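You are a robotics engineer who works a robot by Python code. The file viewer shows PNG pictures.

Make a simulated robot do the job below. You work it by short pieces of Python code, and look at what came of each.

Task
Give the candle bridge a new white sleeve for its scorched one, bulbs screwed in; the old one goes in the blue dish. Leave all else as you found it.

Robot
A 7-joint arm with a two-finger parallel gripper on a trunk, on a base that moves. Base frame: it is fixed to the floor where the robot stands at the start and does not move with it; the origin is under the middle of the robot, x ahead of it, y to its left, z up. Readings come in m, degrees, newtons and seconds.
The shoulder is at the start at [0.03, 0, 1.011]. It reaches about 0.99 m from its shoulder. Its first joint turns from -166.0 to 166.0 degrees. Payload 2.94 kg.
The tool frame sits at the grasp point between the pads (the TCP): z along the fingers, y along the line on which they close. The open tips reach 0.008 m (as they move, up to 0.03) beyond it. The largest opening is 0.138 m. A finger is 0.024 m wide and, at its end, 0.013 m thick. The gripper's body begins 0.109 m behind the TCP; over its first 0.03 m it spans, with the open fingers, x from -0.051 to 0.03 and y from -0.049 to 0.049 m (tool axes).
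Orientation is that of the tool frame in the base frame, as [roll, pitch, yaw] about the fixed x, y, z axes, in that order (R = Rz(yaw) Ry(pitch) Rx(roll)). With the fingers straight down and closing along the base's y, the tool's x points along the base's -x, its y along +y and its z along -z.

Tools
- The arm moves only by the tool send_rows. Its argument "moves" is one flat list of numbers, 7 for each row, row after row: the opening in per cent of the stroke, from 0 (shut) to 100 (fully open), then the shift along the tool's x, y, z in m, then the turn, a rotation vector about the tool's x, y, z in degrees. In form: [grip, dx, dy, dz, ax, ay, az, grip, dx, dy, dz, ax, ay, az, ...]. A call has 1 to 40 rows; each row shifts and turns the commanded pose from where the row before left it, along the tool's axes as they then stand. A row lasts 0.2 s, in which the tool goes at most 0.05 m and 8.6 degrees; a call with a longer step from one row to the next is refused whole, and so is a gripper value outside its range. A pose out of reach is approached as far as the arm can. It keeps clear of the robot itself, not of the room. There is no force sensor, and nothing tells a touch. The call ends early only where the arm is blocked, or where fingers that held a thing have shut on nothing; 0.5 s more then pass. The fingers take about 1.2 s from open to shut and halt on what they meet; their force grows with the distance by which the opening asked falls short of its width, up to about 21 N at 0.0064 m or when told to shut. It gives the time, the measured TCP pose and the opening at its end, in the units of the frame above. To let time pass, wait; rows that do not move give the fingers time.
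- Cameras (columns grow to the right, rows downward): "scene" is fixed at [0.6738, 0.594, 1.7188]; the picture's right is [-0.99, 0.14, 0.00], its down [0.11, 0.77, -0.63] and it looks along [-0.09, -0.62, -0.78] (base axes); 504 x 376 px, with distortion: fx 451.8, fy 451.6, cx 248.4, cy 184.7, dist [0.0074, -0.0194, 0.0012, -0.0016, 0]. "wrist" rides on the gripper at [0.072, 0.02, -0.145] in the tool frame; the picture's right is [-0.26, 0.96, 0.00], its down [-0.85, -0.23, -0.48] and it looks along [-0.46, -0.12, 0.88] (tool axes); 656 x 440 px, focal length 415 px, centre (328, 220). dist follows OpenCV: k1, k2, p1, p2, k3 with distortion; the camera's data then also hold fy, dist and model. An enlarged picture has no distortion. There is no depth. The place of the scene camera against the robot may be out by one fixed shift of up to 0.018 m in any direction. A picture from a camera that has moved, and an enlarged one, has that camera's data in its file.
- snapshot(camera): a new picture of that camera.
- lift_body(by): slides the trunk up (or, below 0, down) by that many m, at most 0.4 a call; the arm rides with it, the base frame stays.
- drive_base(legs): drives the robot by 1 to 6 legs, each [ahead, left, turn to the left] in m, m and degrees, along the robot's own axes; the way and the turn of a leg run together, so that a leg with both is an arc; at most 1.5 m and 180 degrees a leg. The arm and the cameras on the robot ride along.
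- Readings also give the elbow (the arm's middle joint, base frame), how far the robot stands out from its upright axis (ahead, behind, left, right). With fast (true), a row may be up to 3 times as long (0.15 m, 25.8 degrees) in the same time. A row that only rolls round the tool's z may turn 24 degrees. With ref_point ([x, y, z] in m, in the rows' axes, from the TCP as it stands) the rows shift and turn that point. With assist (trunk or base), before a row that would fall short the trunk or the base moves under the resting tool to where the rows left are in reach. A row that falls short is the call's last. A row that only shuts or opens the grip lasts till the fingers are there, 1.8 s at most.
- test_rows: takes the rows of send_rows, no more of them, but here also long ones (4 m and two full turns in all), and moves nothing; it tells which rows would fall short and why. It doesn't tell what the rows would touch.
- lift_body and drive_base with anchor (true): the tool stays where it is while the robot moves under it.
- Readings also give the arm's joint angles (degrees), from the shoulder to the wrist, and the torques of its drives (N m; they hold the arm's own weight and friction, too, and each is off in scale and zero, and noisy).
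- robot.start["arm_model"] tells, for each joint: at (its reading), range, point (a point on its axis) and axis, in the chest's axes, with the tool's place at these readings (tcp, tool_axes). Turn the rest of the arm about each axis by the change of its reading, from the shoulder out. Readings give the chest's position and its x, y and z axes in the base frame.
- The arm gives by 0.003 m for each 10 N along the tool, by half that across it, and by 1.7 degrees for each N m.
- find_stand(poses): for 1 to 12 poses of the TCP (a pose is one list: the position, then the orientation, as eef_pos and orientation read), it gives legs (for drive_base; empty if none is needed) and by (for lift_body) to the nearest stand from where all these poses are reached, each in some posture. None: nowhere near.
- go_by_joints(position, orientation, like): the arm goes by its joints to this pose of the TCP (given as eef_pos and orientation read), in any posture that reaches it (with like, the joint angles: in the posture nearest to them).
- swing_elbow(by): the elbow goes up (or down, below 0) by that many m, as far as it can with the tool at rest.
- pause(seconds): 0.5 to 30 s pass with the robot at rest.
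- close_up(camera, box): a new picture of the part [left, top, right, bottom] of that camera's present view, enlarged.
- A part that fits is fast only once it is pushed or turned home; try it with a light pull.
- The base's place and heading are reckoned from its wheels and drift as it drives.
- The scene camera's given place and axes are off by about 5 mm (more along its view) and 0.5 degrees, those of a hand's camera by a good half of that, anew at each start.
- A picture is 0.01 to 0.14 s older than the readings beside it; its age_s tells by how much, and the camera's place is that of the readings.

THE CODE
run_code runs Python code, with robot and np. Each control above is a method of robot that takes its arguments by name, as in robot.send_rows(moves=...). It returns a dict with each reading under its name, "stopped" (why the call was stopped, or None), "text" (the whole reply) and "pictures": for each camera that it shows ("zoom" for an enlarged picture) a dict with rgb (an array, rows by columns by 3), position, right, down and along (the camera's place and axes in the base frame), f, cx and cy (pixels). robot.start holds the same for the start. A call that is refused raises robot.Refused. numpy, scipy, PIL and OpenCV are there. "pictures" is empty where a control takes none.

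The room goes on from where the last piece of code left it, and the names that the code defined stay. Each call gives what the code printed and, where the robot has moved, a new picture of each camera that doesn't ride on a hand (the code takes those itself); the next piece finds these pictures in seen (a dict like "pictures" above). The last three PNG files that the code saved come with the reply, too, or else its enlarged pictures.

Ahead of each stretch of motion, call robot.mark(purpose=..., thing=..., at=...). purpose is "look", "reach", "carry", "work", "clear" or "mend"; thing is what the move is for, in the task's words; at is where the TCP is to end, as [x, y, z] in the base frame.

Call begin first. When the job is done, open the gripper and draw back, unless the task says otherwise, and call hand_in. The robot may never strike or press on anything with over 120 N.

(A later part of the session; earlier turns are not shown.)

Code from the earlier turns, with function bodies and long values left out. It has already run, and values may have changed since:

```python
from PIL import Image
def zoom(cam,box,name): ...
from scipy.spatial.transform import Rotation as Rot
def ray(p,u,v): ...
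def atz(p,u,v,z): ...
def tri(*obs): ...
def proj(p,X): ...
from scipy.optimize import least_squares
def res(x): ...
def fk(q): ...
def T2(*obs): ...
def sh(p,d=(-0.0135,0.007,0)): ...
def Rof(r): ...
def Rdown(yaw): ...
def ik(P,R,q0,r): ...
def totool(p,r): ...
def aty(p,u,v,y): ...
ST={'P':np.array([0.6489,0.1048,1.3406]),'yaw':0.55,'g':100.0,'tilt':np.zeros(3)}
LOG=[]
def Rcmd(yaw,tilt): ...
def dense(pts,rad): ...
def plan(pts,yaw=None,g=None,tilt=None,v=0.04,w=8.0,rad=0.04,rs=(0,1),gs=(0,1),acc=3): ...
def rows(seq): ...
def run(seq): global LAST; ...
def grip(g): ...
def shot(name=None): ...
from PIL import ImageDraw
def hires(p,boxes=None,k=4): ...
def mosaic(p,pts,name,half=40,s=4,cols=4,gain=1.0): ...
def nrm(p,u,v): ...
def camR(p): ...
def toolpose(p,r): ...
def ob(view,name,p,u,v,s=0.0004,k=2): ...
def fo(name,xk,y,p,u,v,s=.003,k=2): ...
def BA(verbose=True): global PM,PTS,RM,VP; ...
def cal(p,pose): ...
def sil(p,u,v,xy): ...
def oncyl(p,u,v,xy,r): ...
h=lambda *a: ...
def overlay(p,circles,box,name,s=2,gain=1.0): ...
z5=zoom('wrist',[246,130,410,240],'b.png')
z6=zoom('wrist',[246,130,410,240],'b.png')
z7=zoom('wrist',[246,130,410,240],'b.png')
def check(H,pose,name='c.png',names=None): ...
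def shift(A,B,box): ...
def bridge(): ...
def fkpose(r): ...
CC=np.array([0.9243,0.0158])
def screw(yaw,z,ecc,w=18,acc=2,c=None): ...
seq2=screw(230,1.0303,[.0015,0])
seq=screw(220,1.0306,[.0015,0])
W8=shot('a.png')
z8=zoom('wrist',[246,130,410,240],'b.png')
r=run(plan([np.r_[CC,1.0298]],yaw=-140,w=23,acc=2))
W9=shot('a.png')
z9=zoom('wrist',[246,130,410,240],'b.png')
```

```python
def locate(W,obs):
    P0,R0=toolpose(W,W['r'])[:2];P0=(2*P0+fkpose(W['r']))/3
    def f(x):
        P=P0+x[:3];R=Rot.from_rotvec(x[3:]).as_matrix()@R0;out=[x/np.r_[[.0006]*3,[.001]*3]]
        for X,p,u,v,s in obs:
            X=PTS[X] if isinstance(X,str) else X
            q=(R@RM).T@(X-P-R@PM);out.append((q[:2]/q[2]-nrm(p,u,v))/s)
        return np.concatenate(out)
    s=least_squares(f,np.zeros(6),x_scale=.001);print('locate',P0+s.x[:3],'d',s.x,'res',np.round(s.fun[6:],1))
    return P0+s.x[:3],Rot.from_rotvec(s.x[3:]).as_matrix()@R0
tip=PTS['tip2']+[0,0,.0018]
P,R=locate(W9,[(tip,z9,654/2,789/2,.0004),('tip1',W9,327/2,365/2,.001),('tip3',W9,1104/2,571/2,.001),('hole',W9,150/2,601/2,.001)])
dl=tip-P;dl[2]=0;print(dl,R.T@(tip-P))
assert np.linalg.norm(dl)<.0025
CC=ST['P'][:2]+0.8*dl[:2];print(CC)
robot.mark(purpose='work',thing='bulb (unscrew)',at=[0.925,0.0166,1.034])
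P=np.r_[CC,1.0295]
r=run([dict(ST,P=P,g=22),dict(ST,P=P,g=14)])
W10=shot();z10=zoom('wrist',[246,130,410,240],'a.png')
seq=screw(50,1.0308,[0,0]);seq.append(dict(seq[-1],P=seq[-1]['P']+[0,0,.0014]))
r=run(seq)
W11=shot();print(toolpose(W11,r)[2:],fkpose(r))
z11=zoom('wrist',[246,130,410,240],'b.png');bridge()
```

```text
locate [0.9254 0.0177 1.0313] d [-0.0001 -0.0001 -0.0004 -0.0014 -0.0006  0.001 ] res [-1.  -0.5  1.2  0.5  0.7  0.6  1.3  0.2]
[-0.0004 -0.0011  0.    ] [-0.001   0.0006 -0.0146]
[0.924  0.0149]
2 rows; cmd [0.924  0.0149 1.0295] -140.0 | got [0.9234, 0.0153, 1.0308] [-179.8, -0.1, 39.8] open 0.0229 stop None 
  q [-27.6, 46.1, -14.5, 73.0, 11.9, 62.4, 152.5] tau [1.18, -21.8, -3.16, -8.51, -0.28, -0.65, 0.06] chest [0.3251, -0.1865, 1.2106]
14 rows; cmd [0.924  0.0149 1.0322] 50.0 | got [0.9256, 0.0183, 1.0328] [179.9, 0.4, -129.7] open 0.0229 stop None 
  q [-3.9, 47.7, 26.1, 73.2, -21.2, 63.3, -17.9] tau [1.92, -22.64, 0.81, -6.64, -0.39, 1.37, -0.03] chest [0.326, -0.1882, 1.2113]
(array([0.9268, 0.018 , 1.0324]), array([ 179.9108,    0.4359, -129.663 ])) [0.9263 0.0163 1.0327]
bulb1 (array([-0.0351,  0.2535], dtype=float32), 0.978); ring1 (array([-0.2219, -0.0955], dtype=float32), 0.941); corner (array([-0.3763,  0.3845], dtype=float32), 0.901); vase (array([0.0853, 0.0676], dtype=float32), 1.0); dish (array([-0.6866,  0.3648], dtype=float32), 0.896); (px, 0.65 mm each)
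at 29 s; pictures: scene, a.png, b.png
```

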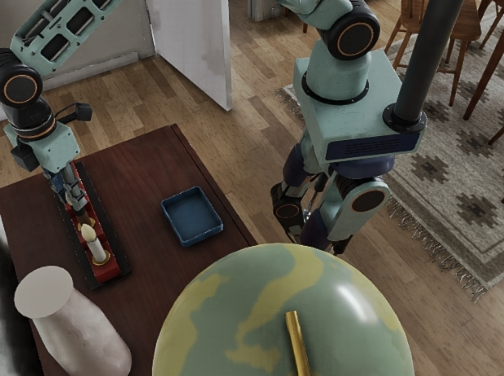

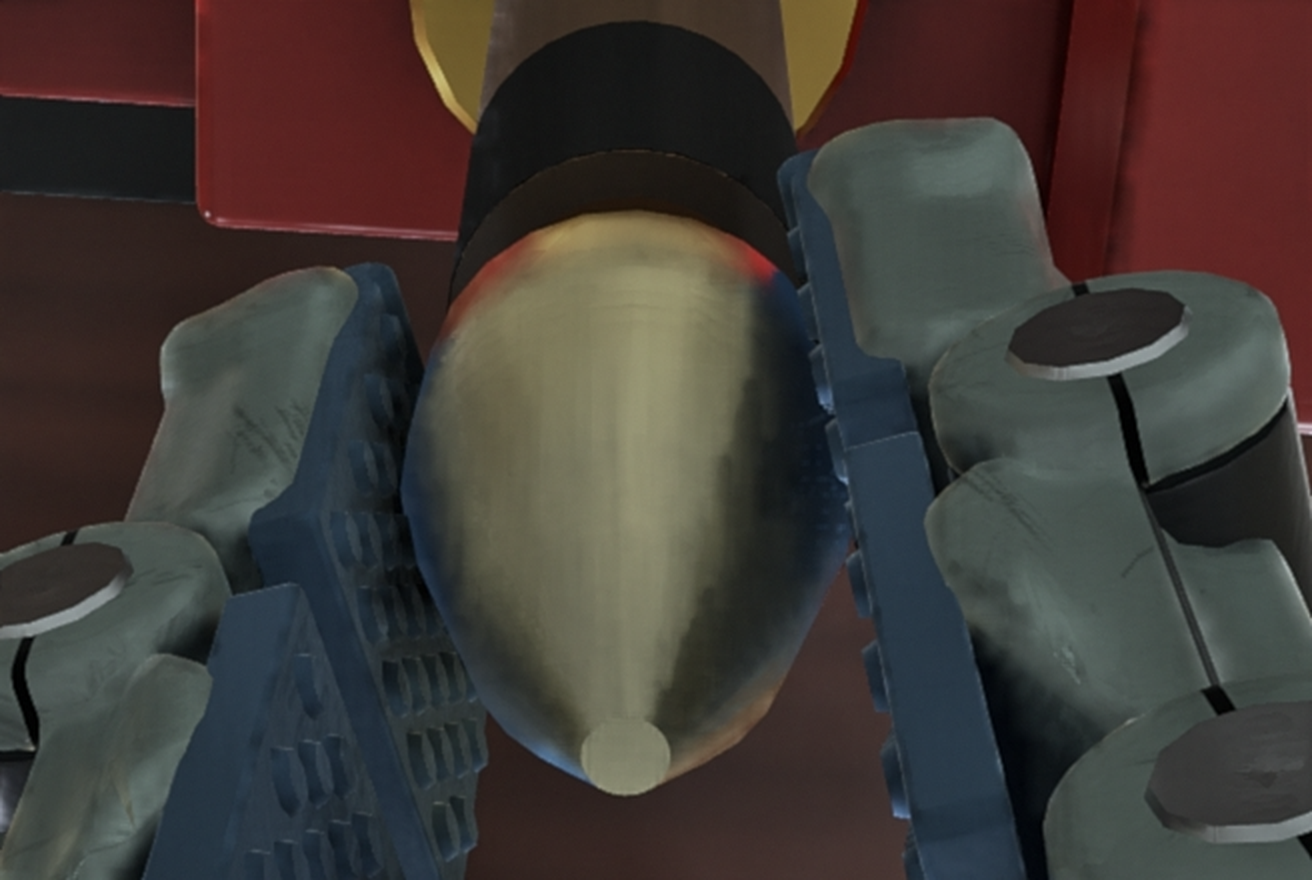

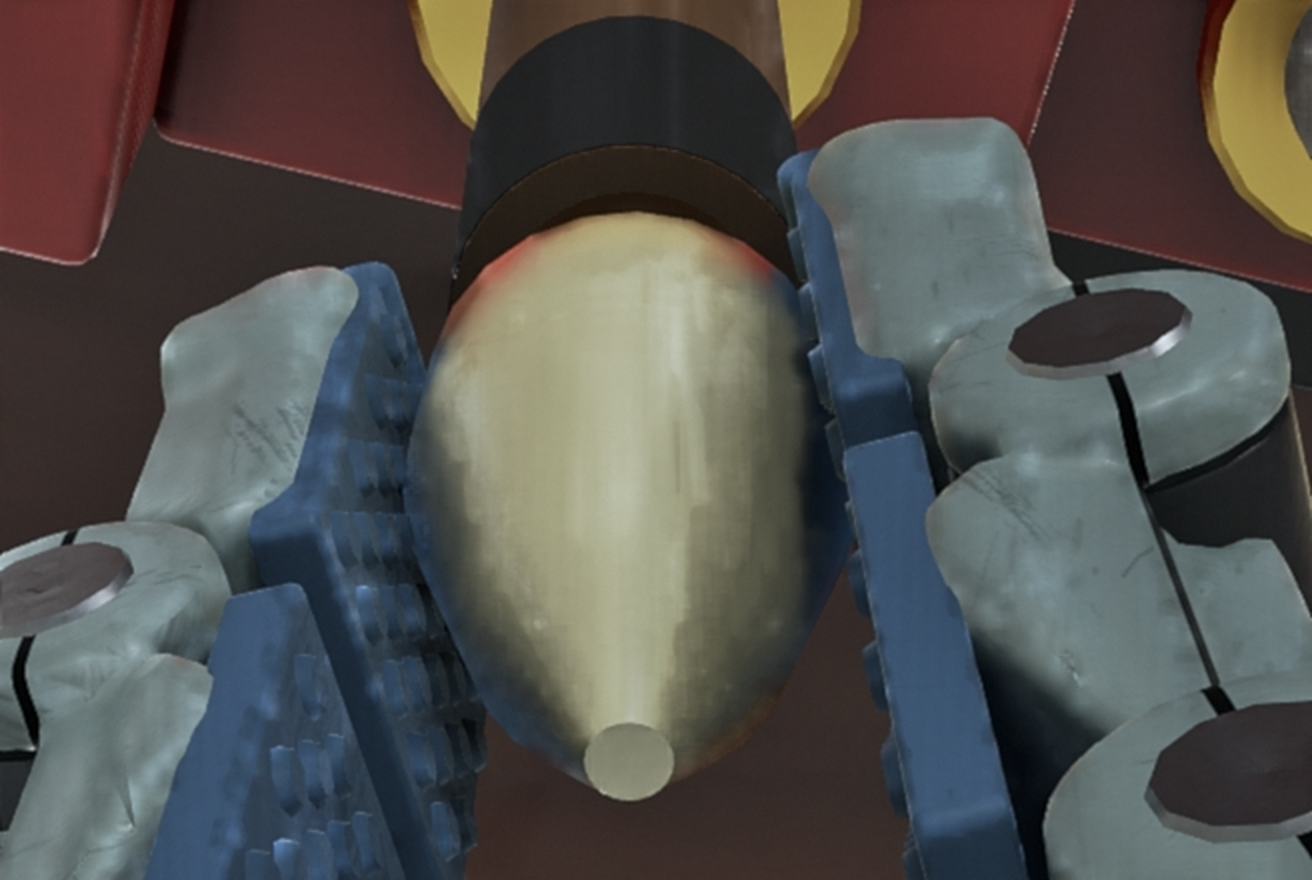

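```python
CC=np.array([0.9246,0.0157])
seq=screw(215,1.0324,[.001,0]);seq.append(dict(seq[-1],P=seq[-1]['P']+[0,0,.001]))
r=run(seq)
W12=shot('a.png');print(toolpose(W12,r)[2:],fkpose(r))
z12=zoom('wrist',[246,130,410,240],'b.png');bridge()
```

```text
13 rows; cmd [0.9238 0.0151 1.0334] 215.0 | got [0.9249, 0.0158, 1.0326] [179.9, 0.0, 35.1] open 0.0229 stop None 
  q [10.9, 58.4, 57.6, 73.1, -48.7, 73.5, -168.0] tau [-1.18, -23.52, 6.96, -7.43, -0.01, -0.8, 0.04] chest [0.3269, -0.1879, 1.2105]
(array([0.9242, 0.0158, 1.0319]), array([179.9524,  -0.0548,  35.0724])) [0.9251 0.0165 1.0335]
bulb1 (array([0.0261, 0.3212], dtype=float32), 0.975); ring1 (array([-0.4127, -0.0457], dtype=float32), 0.946); corner (array([-0.3806,  0.3462], dtype=float32), 0.902); vase (array([0.068 , 0.0578], dtype=float32), 1.0); dish (array([-0.6883,  0.3961], dtype=float32), 0.888); (px, 0.65 mm each)
at 31 s; pictures: scene, a.png, b.png
```

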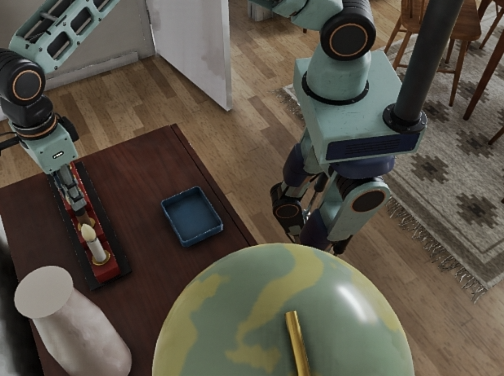

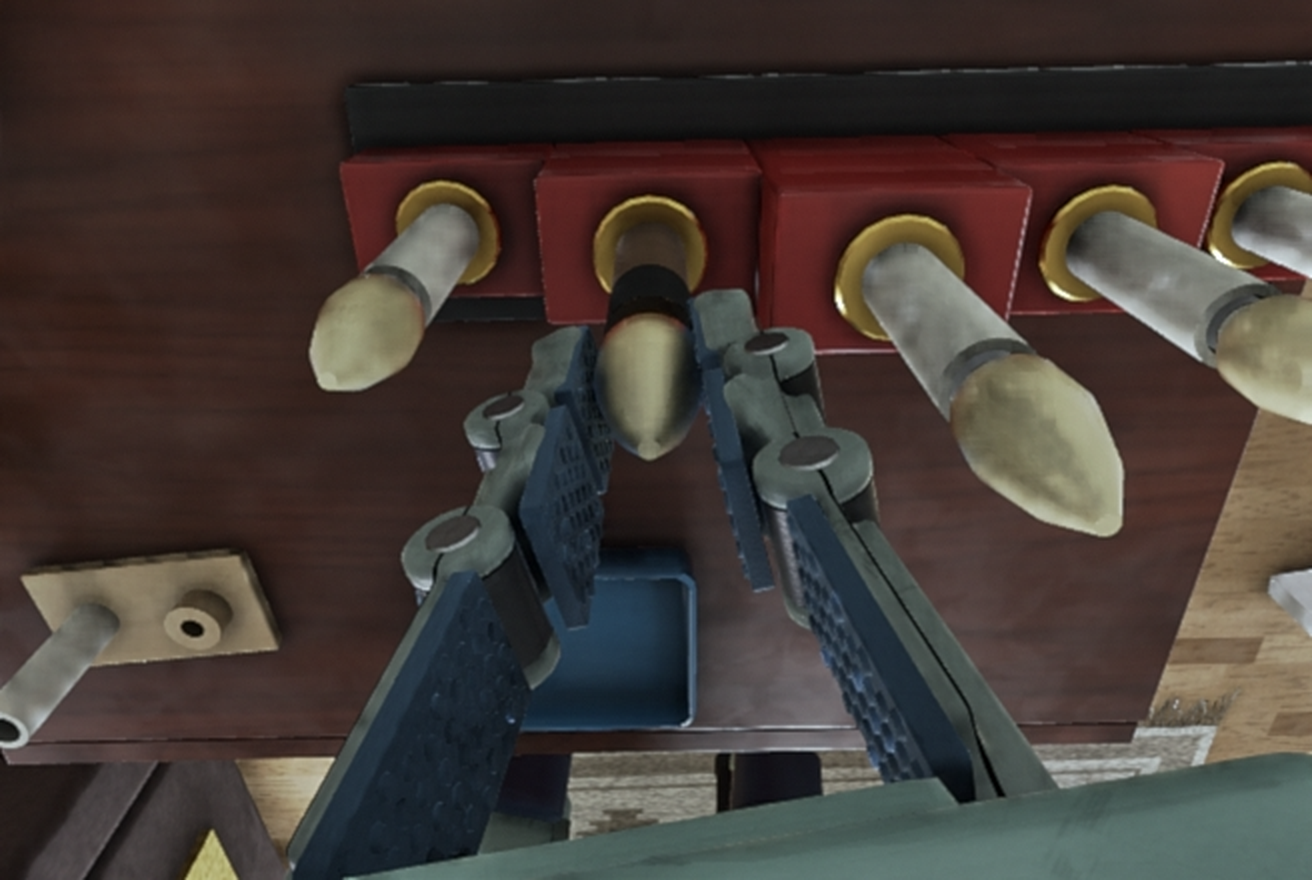

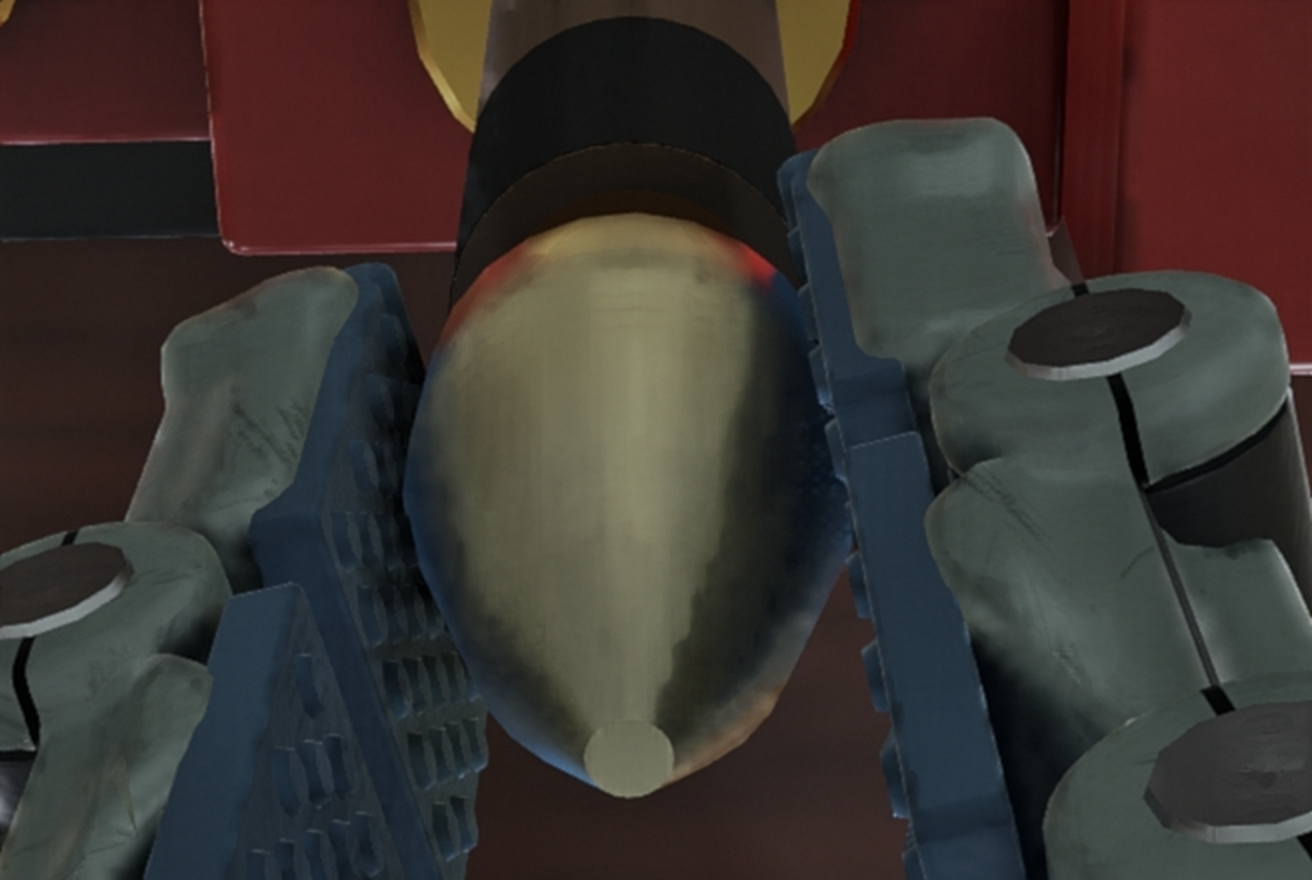

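```python
def jac(q,off=0.015):
    q=np.array(q,float);p,R,_=fk(q);p=p+R[:,2]*off;J=np.zeros((6,7))
    for i in range(7):
        dq=q.copy();dq[i]+=1e-3;p2,R2_,_=fk(dq);p2=p2+R2_[:,2]*off
        J[:3,i]=(p2-p)/np.radians(1e-3);J[3:,i]=Rot.from_matrix(R2_@R.T).as_rotvec()/np.radians(1e-3)
    return J
def force(r,r0):
    J=jac(r['joint angles'])[:3];dt=np.array(r['joint torques'])-r0['joint torques'];w=1/np.array([.5,.6,.4,.4,.1,.1,.1])
    F=np.linalg.lstsq(J.T*w[:,None],-dt*w,rcond=None)[0];return np.round(F,1),np.round(dt+J.T@F,2)
for i,(s,rr) in enumerate(LOG): print(i,round(s['yaw']),s['g'])
print('turn1 end',force(LOG[5][1],LOG[6][1]),'now',force(LAST,LOG[6][1]))
```

```text
0 -140 30.0
1 -140 30.0
2 -140 14
3 -110 14.0
4 40 14.0
5 220 14.0
6 220 26
7 -140 26.0
8 -140 14
9 50 14.0
10 215 14.0
turn1 end (array([-0.1, -0.5, -8.7]), array([ 0.06, -0.36, -0.25,  0.08,  0.03, -0.02, -0.06])) now (array([-2. , -1.9, -5.5]), array([-0.51,  0.12, -0.31, -0.47,  0.02,  0.02,  0.01]))
at 31 s; pictures: none, as the robot has not moved
```

```python
robot.mark(purpose='work',thing='bulb (lift out of its socket)',at=[0.924,0.016,1.06])
r=run([dict(ST,P=ST['P']+[-.0006,-.0006,.0005]),dict(ST,P=ST['P']+[-.0006,-.0006,.0015])])
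W13=shot();print(toolpose(W13,r)[2:],fkpose(r),force(LAST,LOG[6][1]))
z13=zoom('wrist',[246,130,410,240],'b.png');bridge()
```

```text
2 rows; cmd [0.9232 0.0145 1.0349] 215.0 | got [0.9249, 0.0158, 1.0326] [179.9, 0.0, 34.9] open 0.0229 stop None 
  q [11.0, 58.3, 57.5, 73.2, -48.6, 73.4, -167.9] tau [-0.27, -25.66, 7.03, -7.5, -0.07, -0.28, 0.05] chest [0.3271, -0.1877, 1.2105]
(array([0.9242, 0.0159, 1.0319]), array([179.9768,  -0.0623,  34.9374])) [0.9254 0.0157 1.0334] (array([-0.9, -0.3, -8.9]), array([-0.27, -0.42, -0.47, -0.1 ,  0.03, -0.01,  0.02]))
bulb1 (array([0.0306, 0.3112], dtype=float32), 0.976); ring1 (array([-0.4235, -0.0417], dtype=float32), 0.946); corner (array([-0.3986,  0.3427], dtype=float32), 0.9); vase (array([0.0682, 0.0588], dtype=float32), 1.0); dish (array([-0.679 ,  0.3876], dtype=float32), 0.888); (px, 0.65 mm each)
at 32 s; pictures: scene, b.png
```

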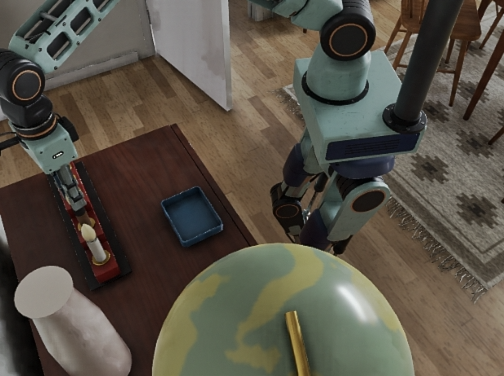

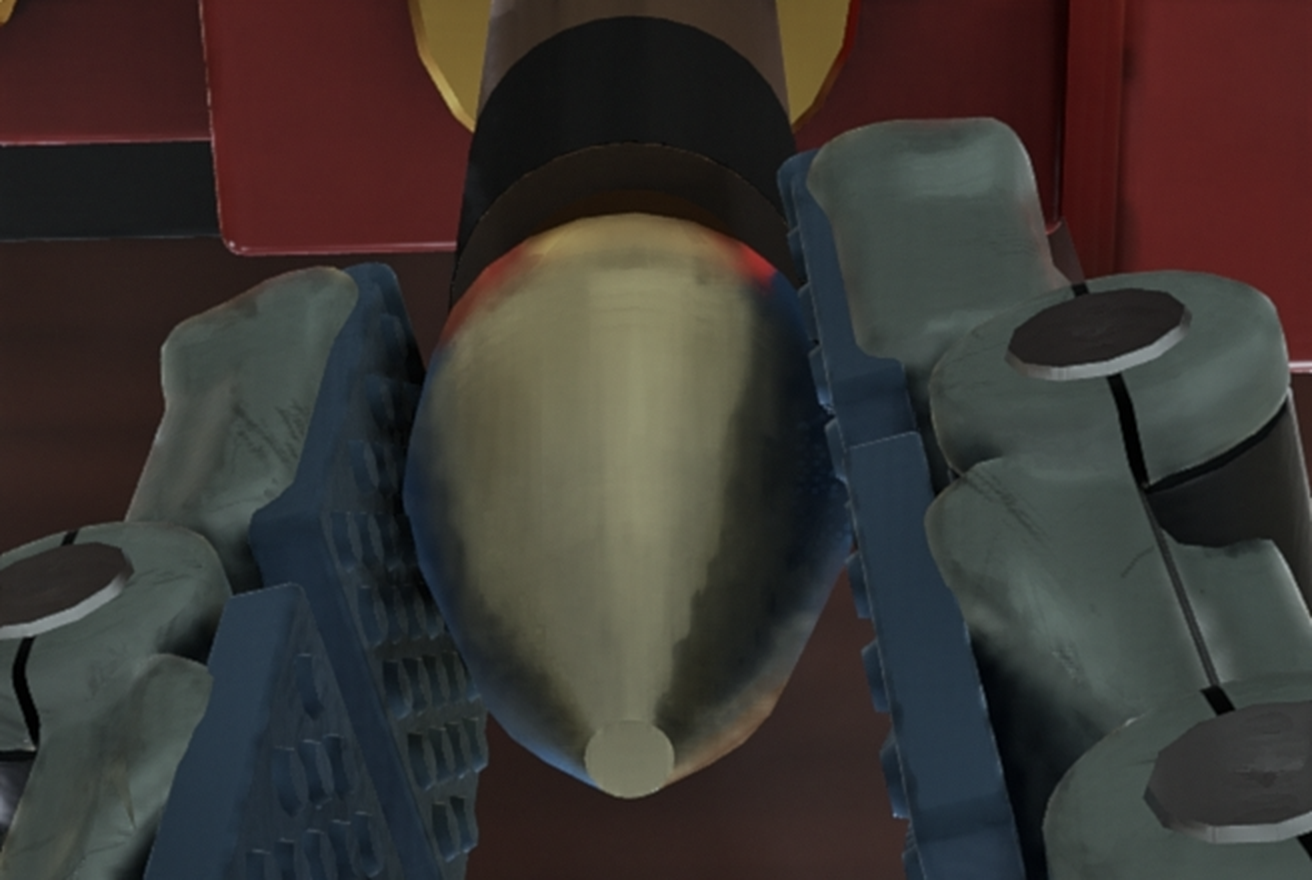

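```python
seq=plan([ST['P']+[0.0001,-0.0001,0]],yaw=228,w=5,acc=2)
t=robot.test_rows(moves=rows(seq))['text'];print(t)
robot.mark(purpose='work',thing='bulb (unscrew)',at=[0.924,0.016,1.036])
r=run(seq)
W14=shot();print(toolpose(W14,r)[2:],fkpose(r),force(LAST,LOG[6][1]))
z14=zoom('wrist',[246,130,410,240],'b.png');bridge()
```

```text
every row is in reach
5 rows; cmd [0.9233 0.0144 1.0349] 228.0 | got [0.9242, 0.0155, 1.0342] [179.9, 0.1, 47.5] open 0.0229 stop None 
  q [17.1, 74.1, 83.5, 73.1, -72.9, 88.6, -172.2] tau [-0.55, -23.99, 8.96, -1.92, 0.55, 0.17, 0.0] chest [0.3273, -0.1878, 1.2108]
(array([0.9242, 0.0158, 1.0324]), array([179.9781,   0.0207,  47.731 ])) [0.9253 0.0159 1.0347] (array([ 2.5, -0.9, -8. ]), array([ 0.47, -0.18,  0.79,  2.99, -0.22, -0.01, -0.03]))
bulb1 (array([-0.0259,  0.2031], dtype=float32), 0.98); ring1 (array([-0.2947, -0.0877], dtype=float32), 0.941); corner (array([-0.371 ,  0.4587], dtype=float32), 0.9); vase (array([0.0803, 0.0765], dtype=float32), 1.0); dish (array([-0.6814,  0.4141], dtype=float32), 0.877); (px, 0.65 mm each)
at 33 s; pictures: scene, b.png
```

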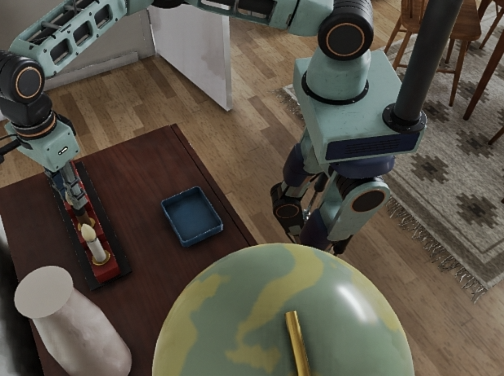

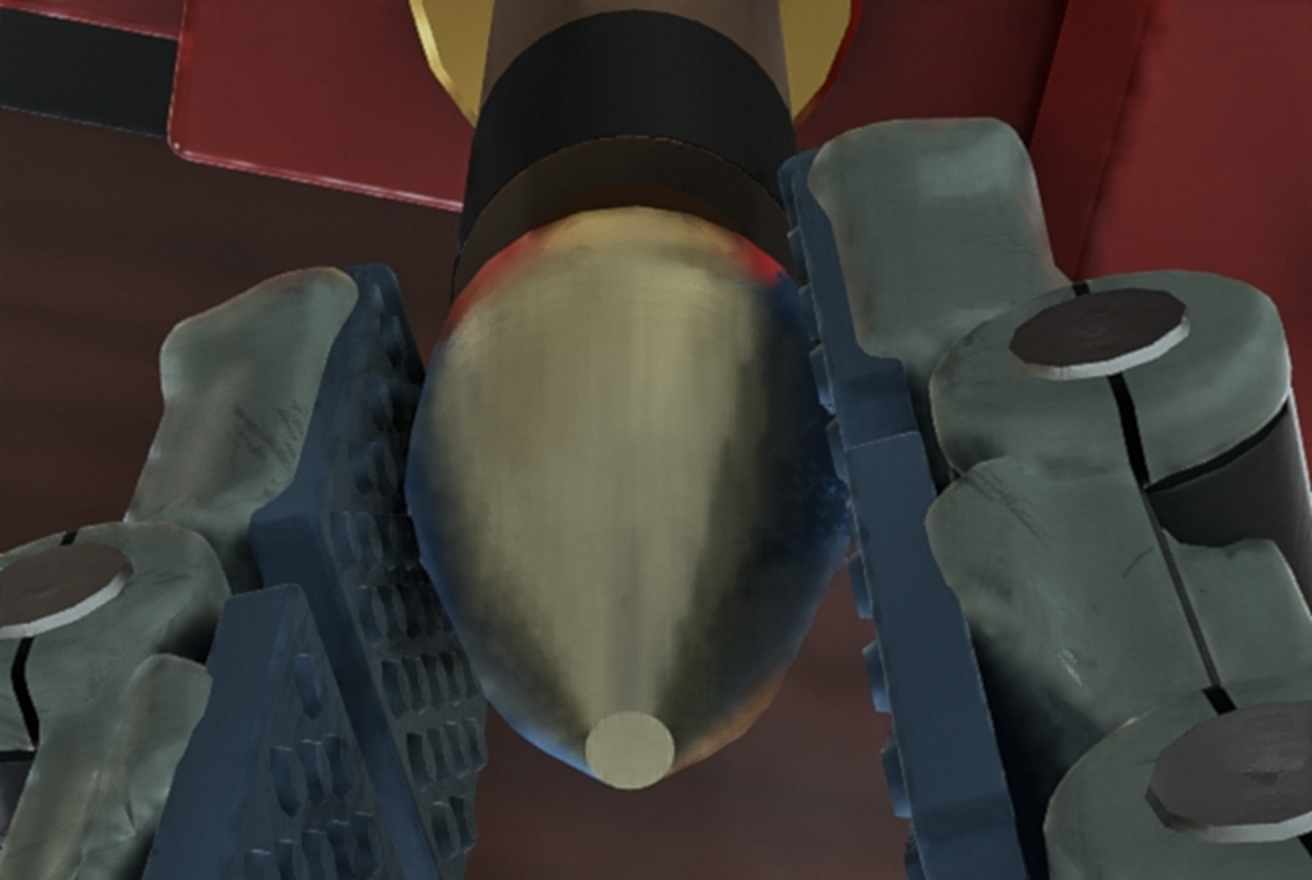

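```python
Z=[('z5',z5),('z6',z6),('z7',z7),('z8',z8),('z10',z10),('z11',z11),('z12',z12),('z13',z13),('z14',z14)]
from scipy import ndimage as ndi
def edges(z):
    I=z['rgb'].astype(float);G=ndi.gaussian_filter(I[:,:,0],0.7);gy=np.gradient(G,axis=0);out=[]
    for u in range(255,380):
        lo=100;c=gy[lo:140,u];k=np.argmax(c[1:-1])+1;out.append(lo+k+.5*(c[k-1]-c[k+1])/(c[k-1]-2*c[k]+c[k+1]))
    return np.array(out)
M=Image.new('RGB',(1300,100*len(Z)),'white');dd=ImageDraw.Draw(M)
for i,(n,z) in enumerate(Z):
    e=edges(z);x=np.arange(len(e))-62.;c=np.polyfit(x,e,4);res_=e-np.polyval(c,x)
    dd.line([(400+7*j,100*i+50+80*v) for j,v in enumerate(res_)],fill='black');dd.text((405,100*i+2),n,fill='red')
    M.paste(Image.fromarray(np.clip(z['rgb'][65:115,220:420]*2.,0,255).astype(np.uint8)).resize((400,100),Image.BICUBIC),(0,100*i))
    print(n,np.polyval(c,x).min()*2)
M.save('a.png')
zoom('wrist',[270,130,379,203],'b.png');zoom('scene',[40,160,124,223],'c.png')
```

```text
z5 208.9691310215859
z6 208.67038737407668
z7 212.69016714429694
z8 212.39930962824064
z10 210.49039323926198
z11 211.9155428612454
z12 212.95406859178377
z13 212.93658911688055
z14 206.329325193819
at 33 s; pictures: a.png, b.png, c.png
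```

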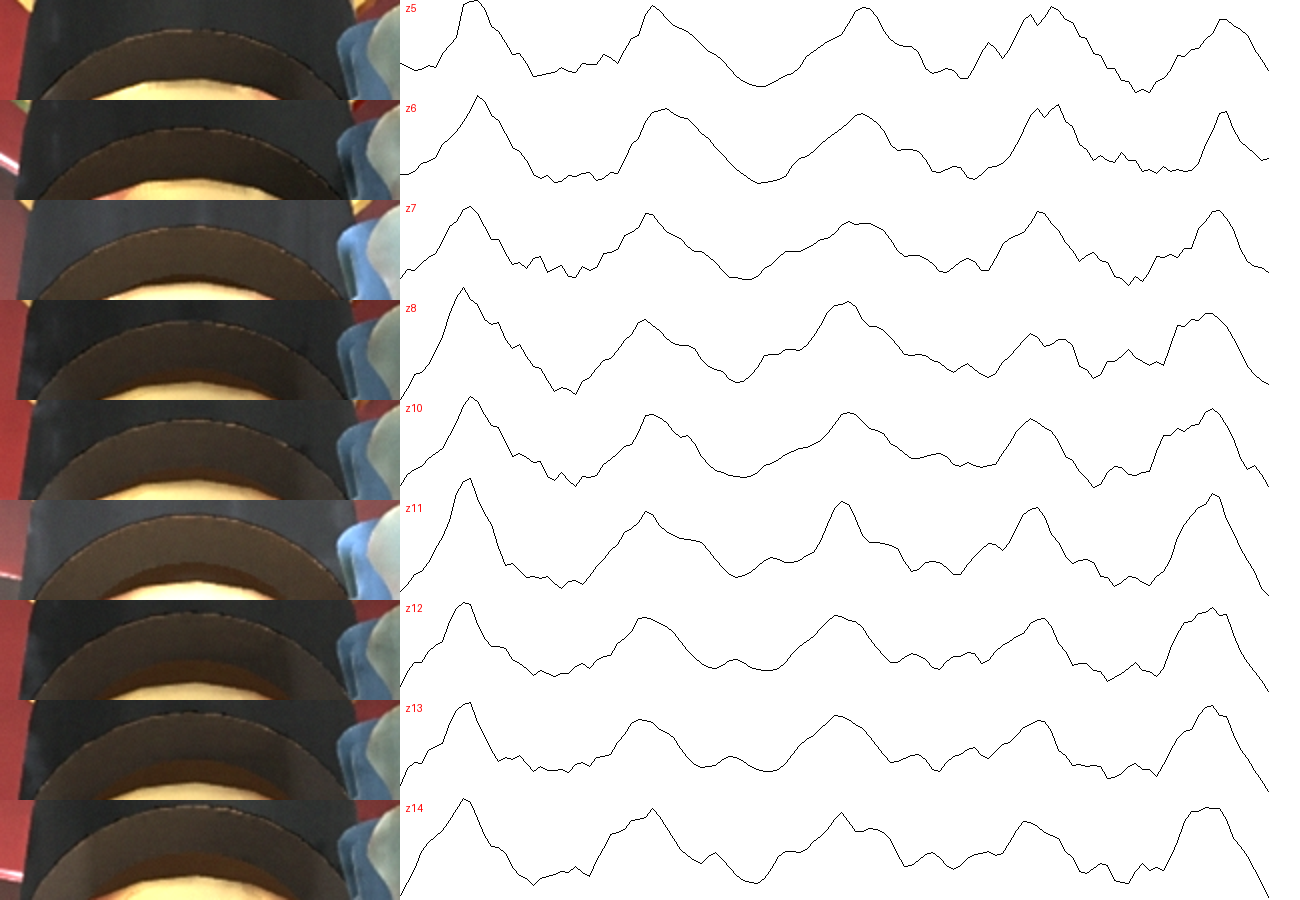

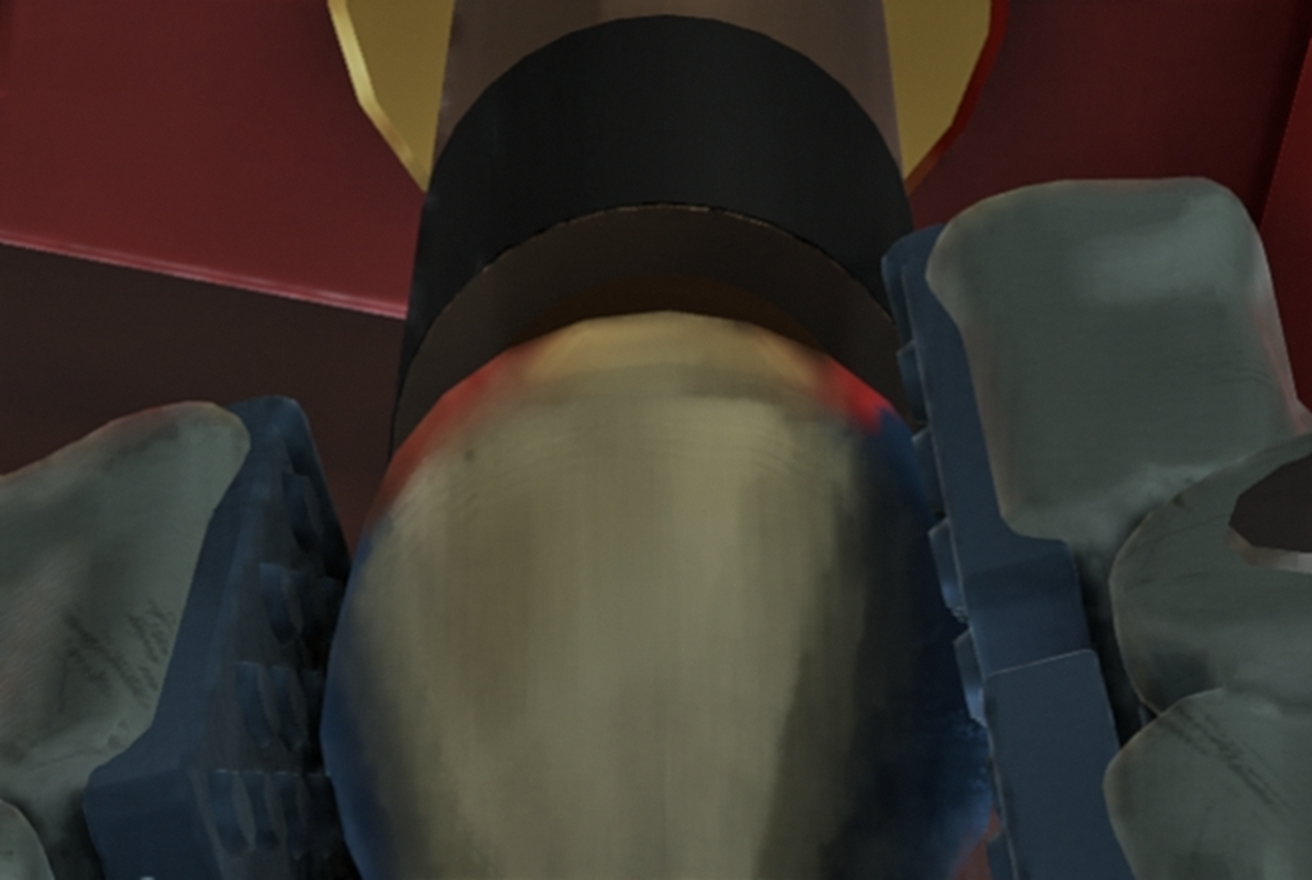

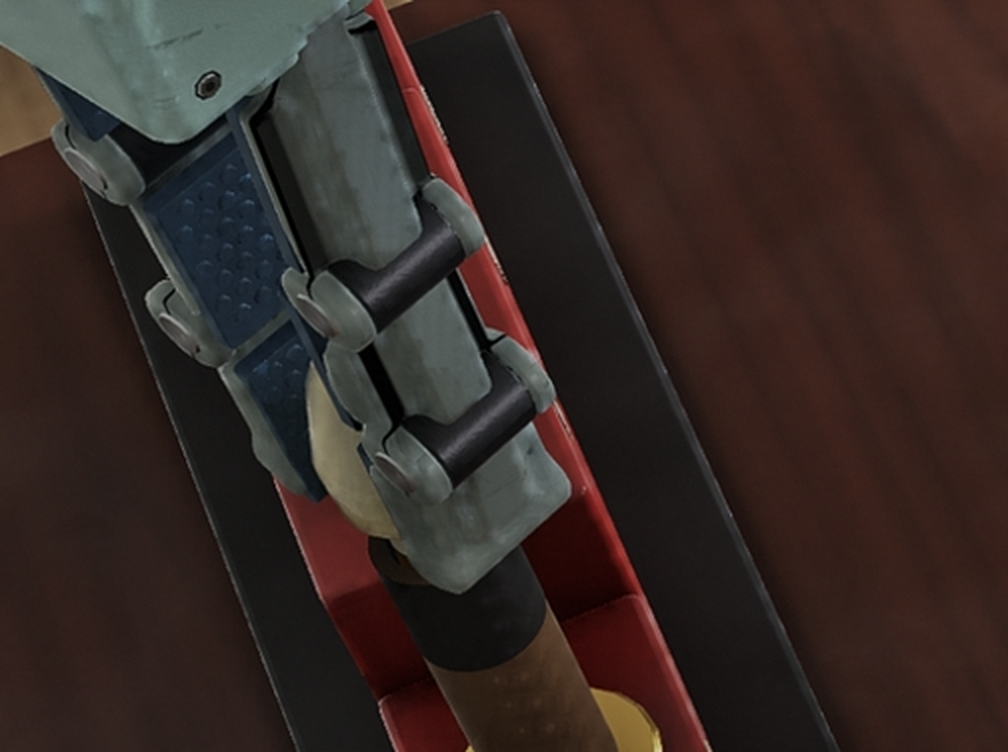

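```python
H14=hires(W14);bk=check(H14,toolpose(W14,W14['r'])[:2],names=['tip2','tip1','tip3','hole','matA','sl'])
def edge2(z):
    I=z['rgb'].astype(float);G=ndi.gaussian_filter(I[:,:,0]-I[:,:,2],0.9);gy=np.gradient(G,axis=0);out=[]
    for u in range(280,356):
        lo=60;c=gy[lo:92,u];k=np.argmax(c[1:-1])+1;out.append(lo+k+.5*(c[k-1]-c[k+1])/(c[k-1]-2*c[k]+c[k+1]))
    x=np.arange(len(out));return np.polyval(np.polyfit(x,out,2),x).min()*2
for n,z in Z:
    e=edges(z);x=np.arange(len(e))-62.;b=np.polyval(np.polyfit(x,e,4),x).min()*2
    print(n,round(b-edge2(z),2))
```

```text
[(0, 'tip2'), (1, 'tip1'), (2, 'tip3'), (3, 'hole'), (4, 'matA')]
z5 51.7
z6 52.96
z7 58.15
z8 63.17
z10 63.34
z11 68.7
z12 71.69
z13 72.13
z14 72.91
at 33 s; pictures: c.png
```

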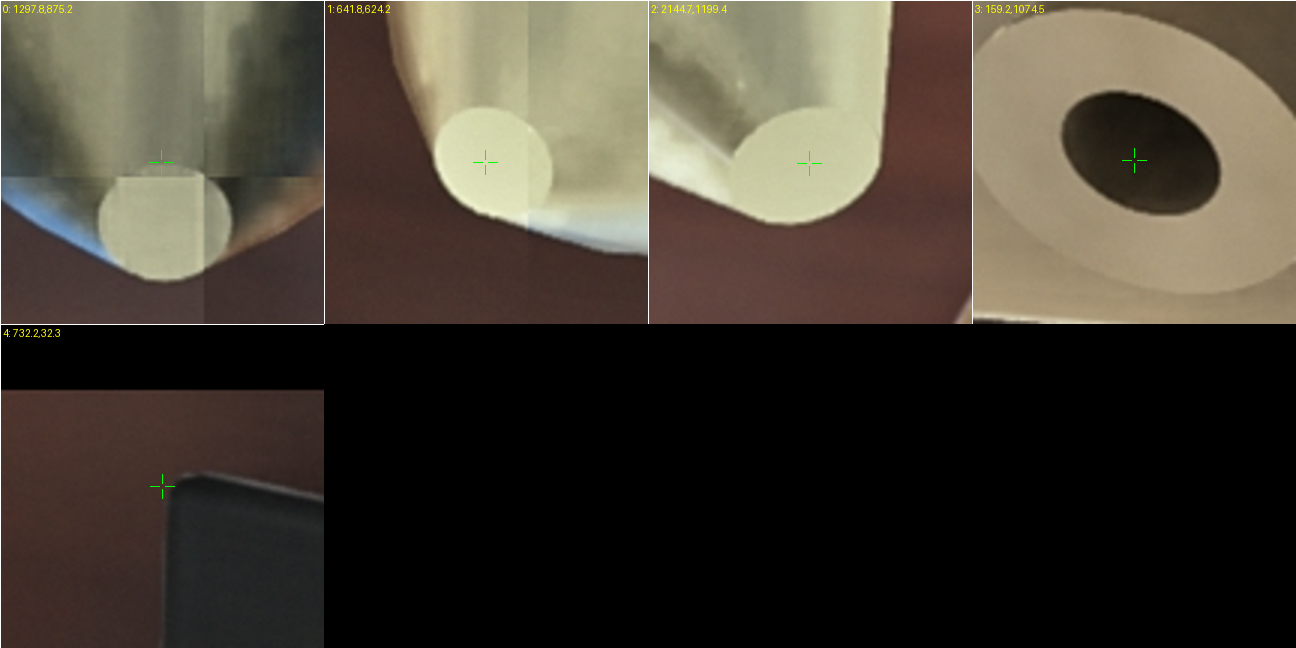

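```python
robot.mark(purpose='work',thing='bulb (wind the wrist back for the next turn)',at=[0.925,0.0166,1.032])
r=run([dict(ST,P=np.r_[ST['P'][:2],1.0328],g=20),dict(ST,P=np.r_[ST['P'][:2],1.0328],g=26)])
r=run(plan([np.r_[.9240,.0151,1.0312]],yaw=-140,w=23,acc=2))
W15=shot();print(toolpose(W15,r)[2:],fkpose(r))
z15=zoom('wrist',[246,130,410,240],'b.png')
def intool(p,u,v,z):
    d=RM@np.r_[nrm(p,u,v),1];return PM+d*(z-PM[2])/d[2]
H15=hires(W15);bk=check(H15,toolpose(W15,W15['r'])[:2],names=['tip2','tip1','tip3','hole'])
```

```text
2 rows; cmd [0.9233 0.0144 1.0328] 228.0 | got [0.9234, 0.0156, 1.0349] [179.9, -0.1, 48.0] open 0.0359 stop None 
  q [17.1, 74.1, 83.4, 73.3, -72.8, 88.4, -172.4] tau [-0.19, -20.45, 7.12, -2.47, 0.09, 0.05, -0.02] chest [0.3266, -0.1879, 1.2109]
19 rows; cmd [0.924  0.0151 1.0312] -140.0 | got [0.927, 0.0166, 1.0298] [-179.9, 0.0, 40.0] open 0.0359 stop None 
  q [-4.9, 47.7, 24.3, 72.9, -19.6, 63.5, 171.6] tau [-0.06, -21.19, 2.0, -7.01, -0.04, 0.0, -0.03] chest [0.325, -0.1883, 1.213]
(array([0.9255, 0.0166, 1.0306]), array([-179.7331,   -0.1123,   40.0055])) [0.9242 0.0156 1.0328]
[(0, 'tip2'), (1, 'tip1'), (2, 'tip3'), (3, 'hole')]
at 38 s; pictures: scene, b.png, c.png
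```

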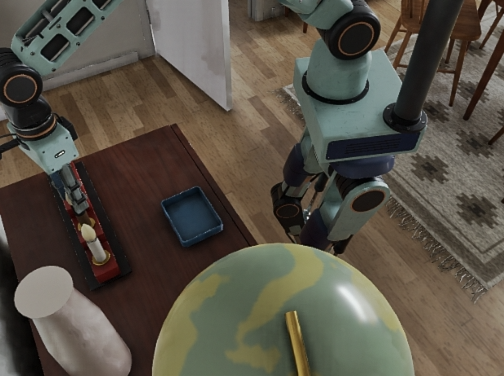

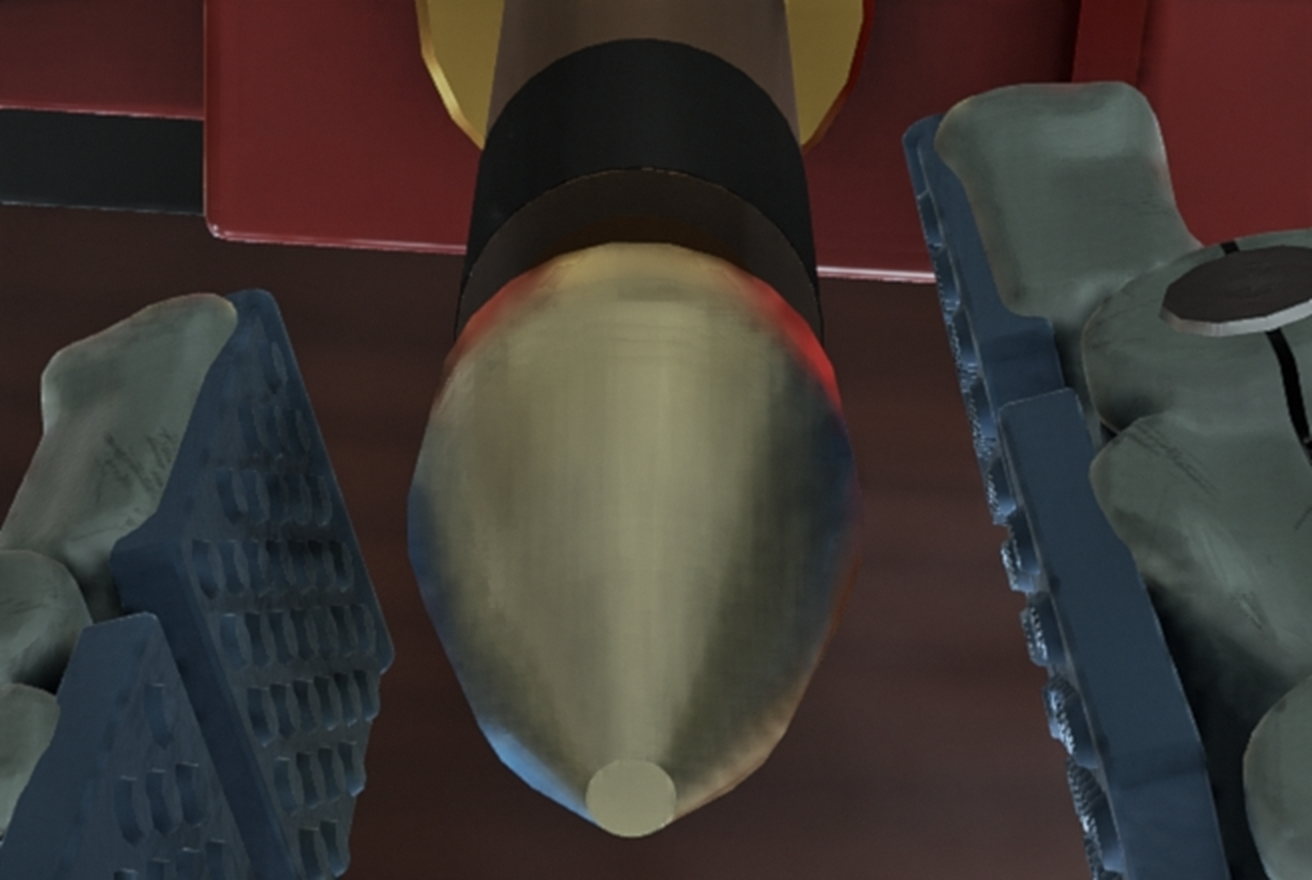

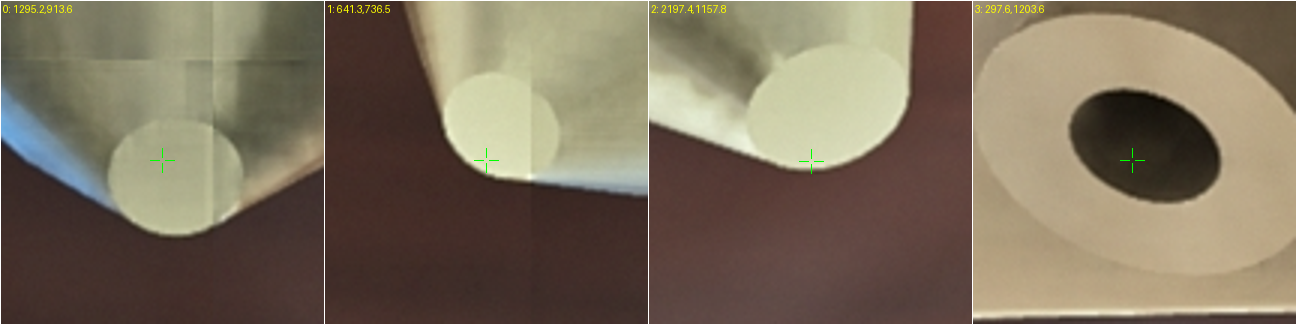

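```python
P,R=locate(W15,[('tip1',H15,*bk(1,502,126),.0004),('tip3',H15,*bk(2,828,107),.0005),('hole',H15,*bk(3,1145,146),.0004)])
print(R.T@(PTS['tip2']+[0,0,.0037]-P))
robot.mark(purpose='work',thing='bulb (unscrew)',at=[0.925,0.0166,1.035])
r=grip(13.5)
z16=zoom('wrist',[246,130,410,240],'a.png')
CC=np.array([.9240,.0151])
seq=screw(50,1.0312+.00095,[-.0002,0])
for i,s in enumerate(seq): s['P'][2]+=min(1,(i+1)/3)*.0014
r=run(seq)
W17=shot();print(toolpose(W17,r)[2:],fkpose(r))
z17=zoom('wrist',[246,130,410,240],'b.png');bridge()
```

```text
locate [0.9251 0.0166 1.0309] d [-0.0005  0.0003 -0.0001  0.0003  0.     -0.001 ] res [ 0.3 -0.2 -0.2  0.2 -0.4 -0. ]
[-0.0001 -0.0001 -0.0169]
1 rows; cmd [0.924  0.0151 1.0312] -140.0 | got [0.927, 0.0166, 1.0297] [-179.8, 0.0, 40.0] open 0.023 stop None 
  q [-4.9, 47.8, 24.4, 72.8, -19.6, 63.5, 171.5] tau [0.15, -21.2, 2.0, -7.49, 0.13, 0.08, -0.01] chest [0.325, -0.1883, 1.2129]
13 rows; cmd [0.9239 0.0149 1.0335] 50.0 | got [0.925, 0.0152, 1.0352] [-180.0, 0.2, -130.2] open 0.023 stop None 
  q [11.2, 58.1, 57.4, 73.6, -48.4, 72.9, -2.8] tau [-0.09, -20.52, 4.66, -4.76, 0.22, 0.55, 0.06] chest [0.3253, -0.1883, 1.213]
(array([0.9243, 0.0162, 1.0343]), array([-179.9482,    0.2365, -130.1726])) [0.9234 0.0149 1.0358]
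bulb1 (array([-0.048 ,  0.2278], dtype=float32), 0.979); ring1 (array([-0.241 , -0.0971], dtype=float32), 0.941); corner (array([-0.3467,  0.2826], dtype=float32), 0.909); vase (array([0.0707, 0.0585], dtype=float32), 1.0); dish (array([-0.6969,  0.4055], dtype=float32), 0.891); (px, 0.65 mm each)
at 42 s; pictures: scene, a.png, b.png
```

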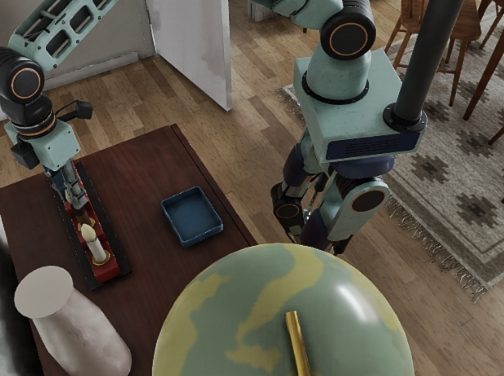

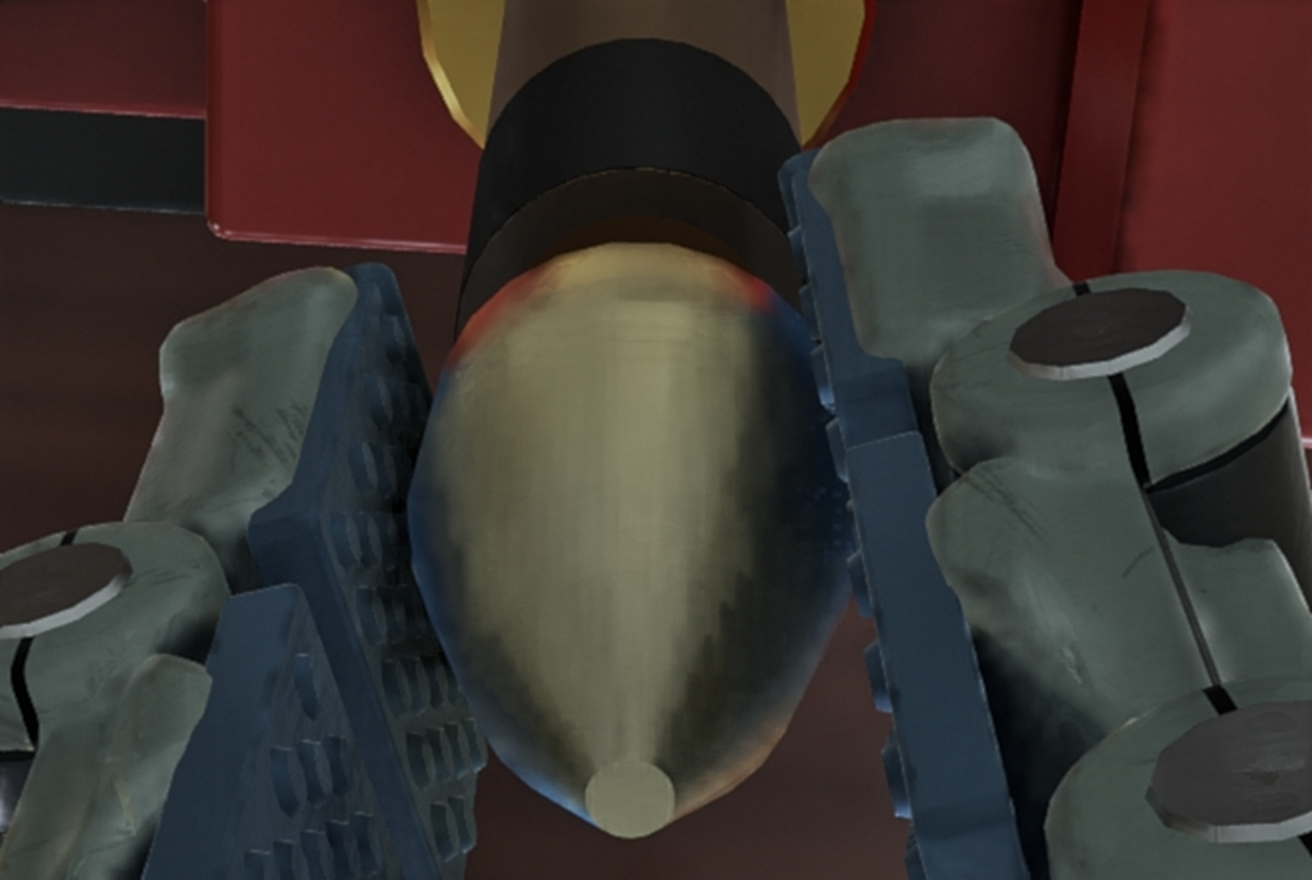

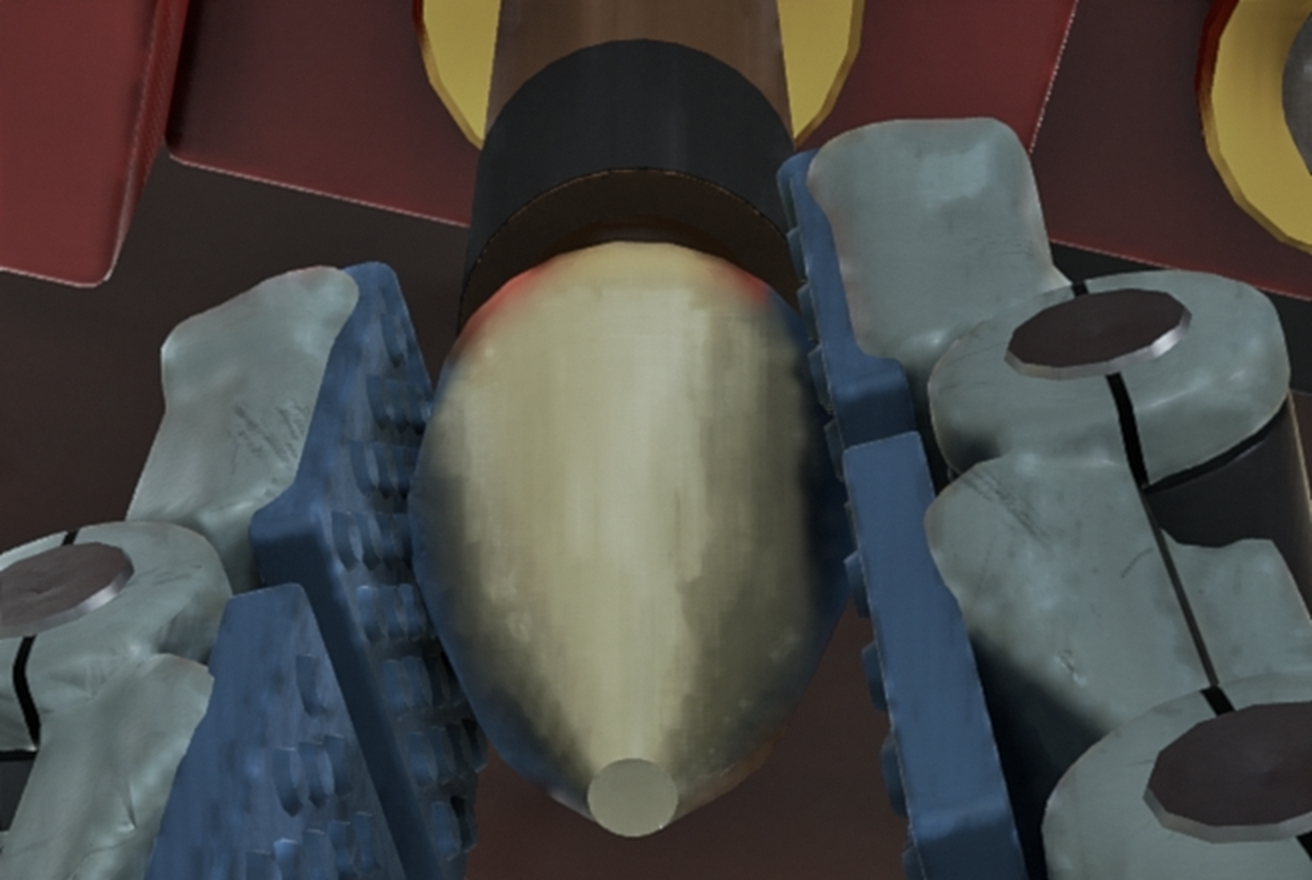

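```python
H17=hires(W17);bk=check(H17,toolpose(W17,W17['r'])[:2],names=['tip2','tip1','tip3','matC']);print(force(LAST,LOG[6][1]))
```

```text
[(0, 'tip2'), (1, 'tip1'), (2, 'tip3'), (3, 'matC')]
(array([ 1.8,  1. , -0.6]), array([-0.3 , -0.07, -0.3 , -0.26,  0.02,  0.01,  0.03]))
at 42 s; pictures: c.png
```

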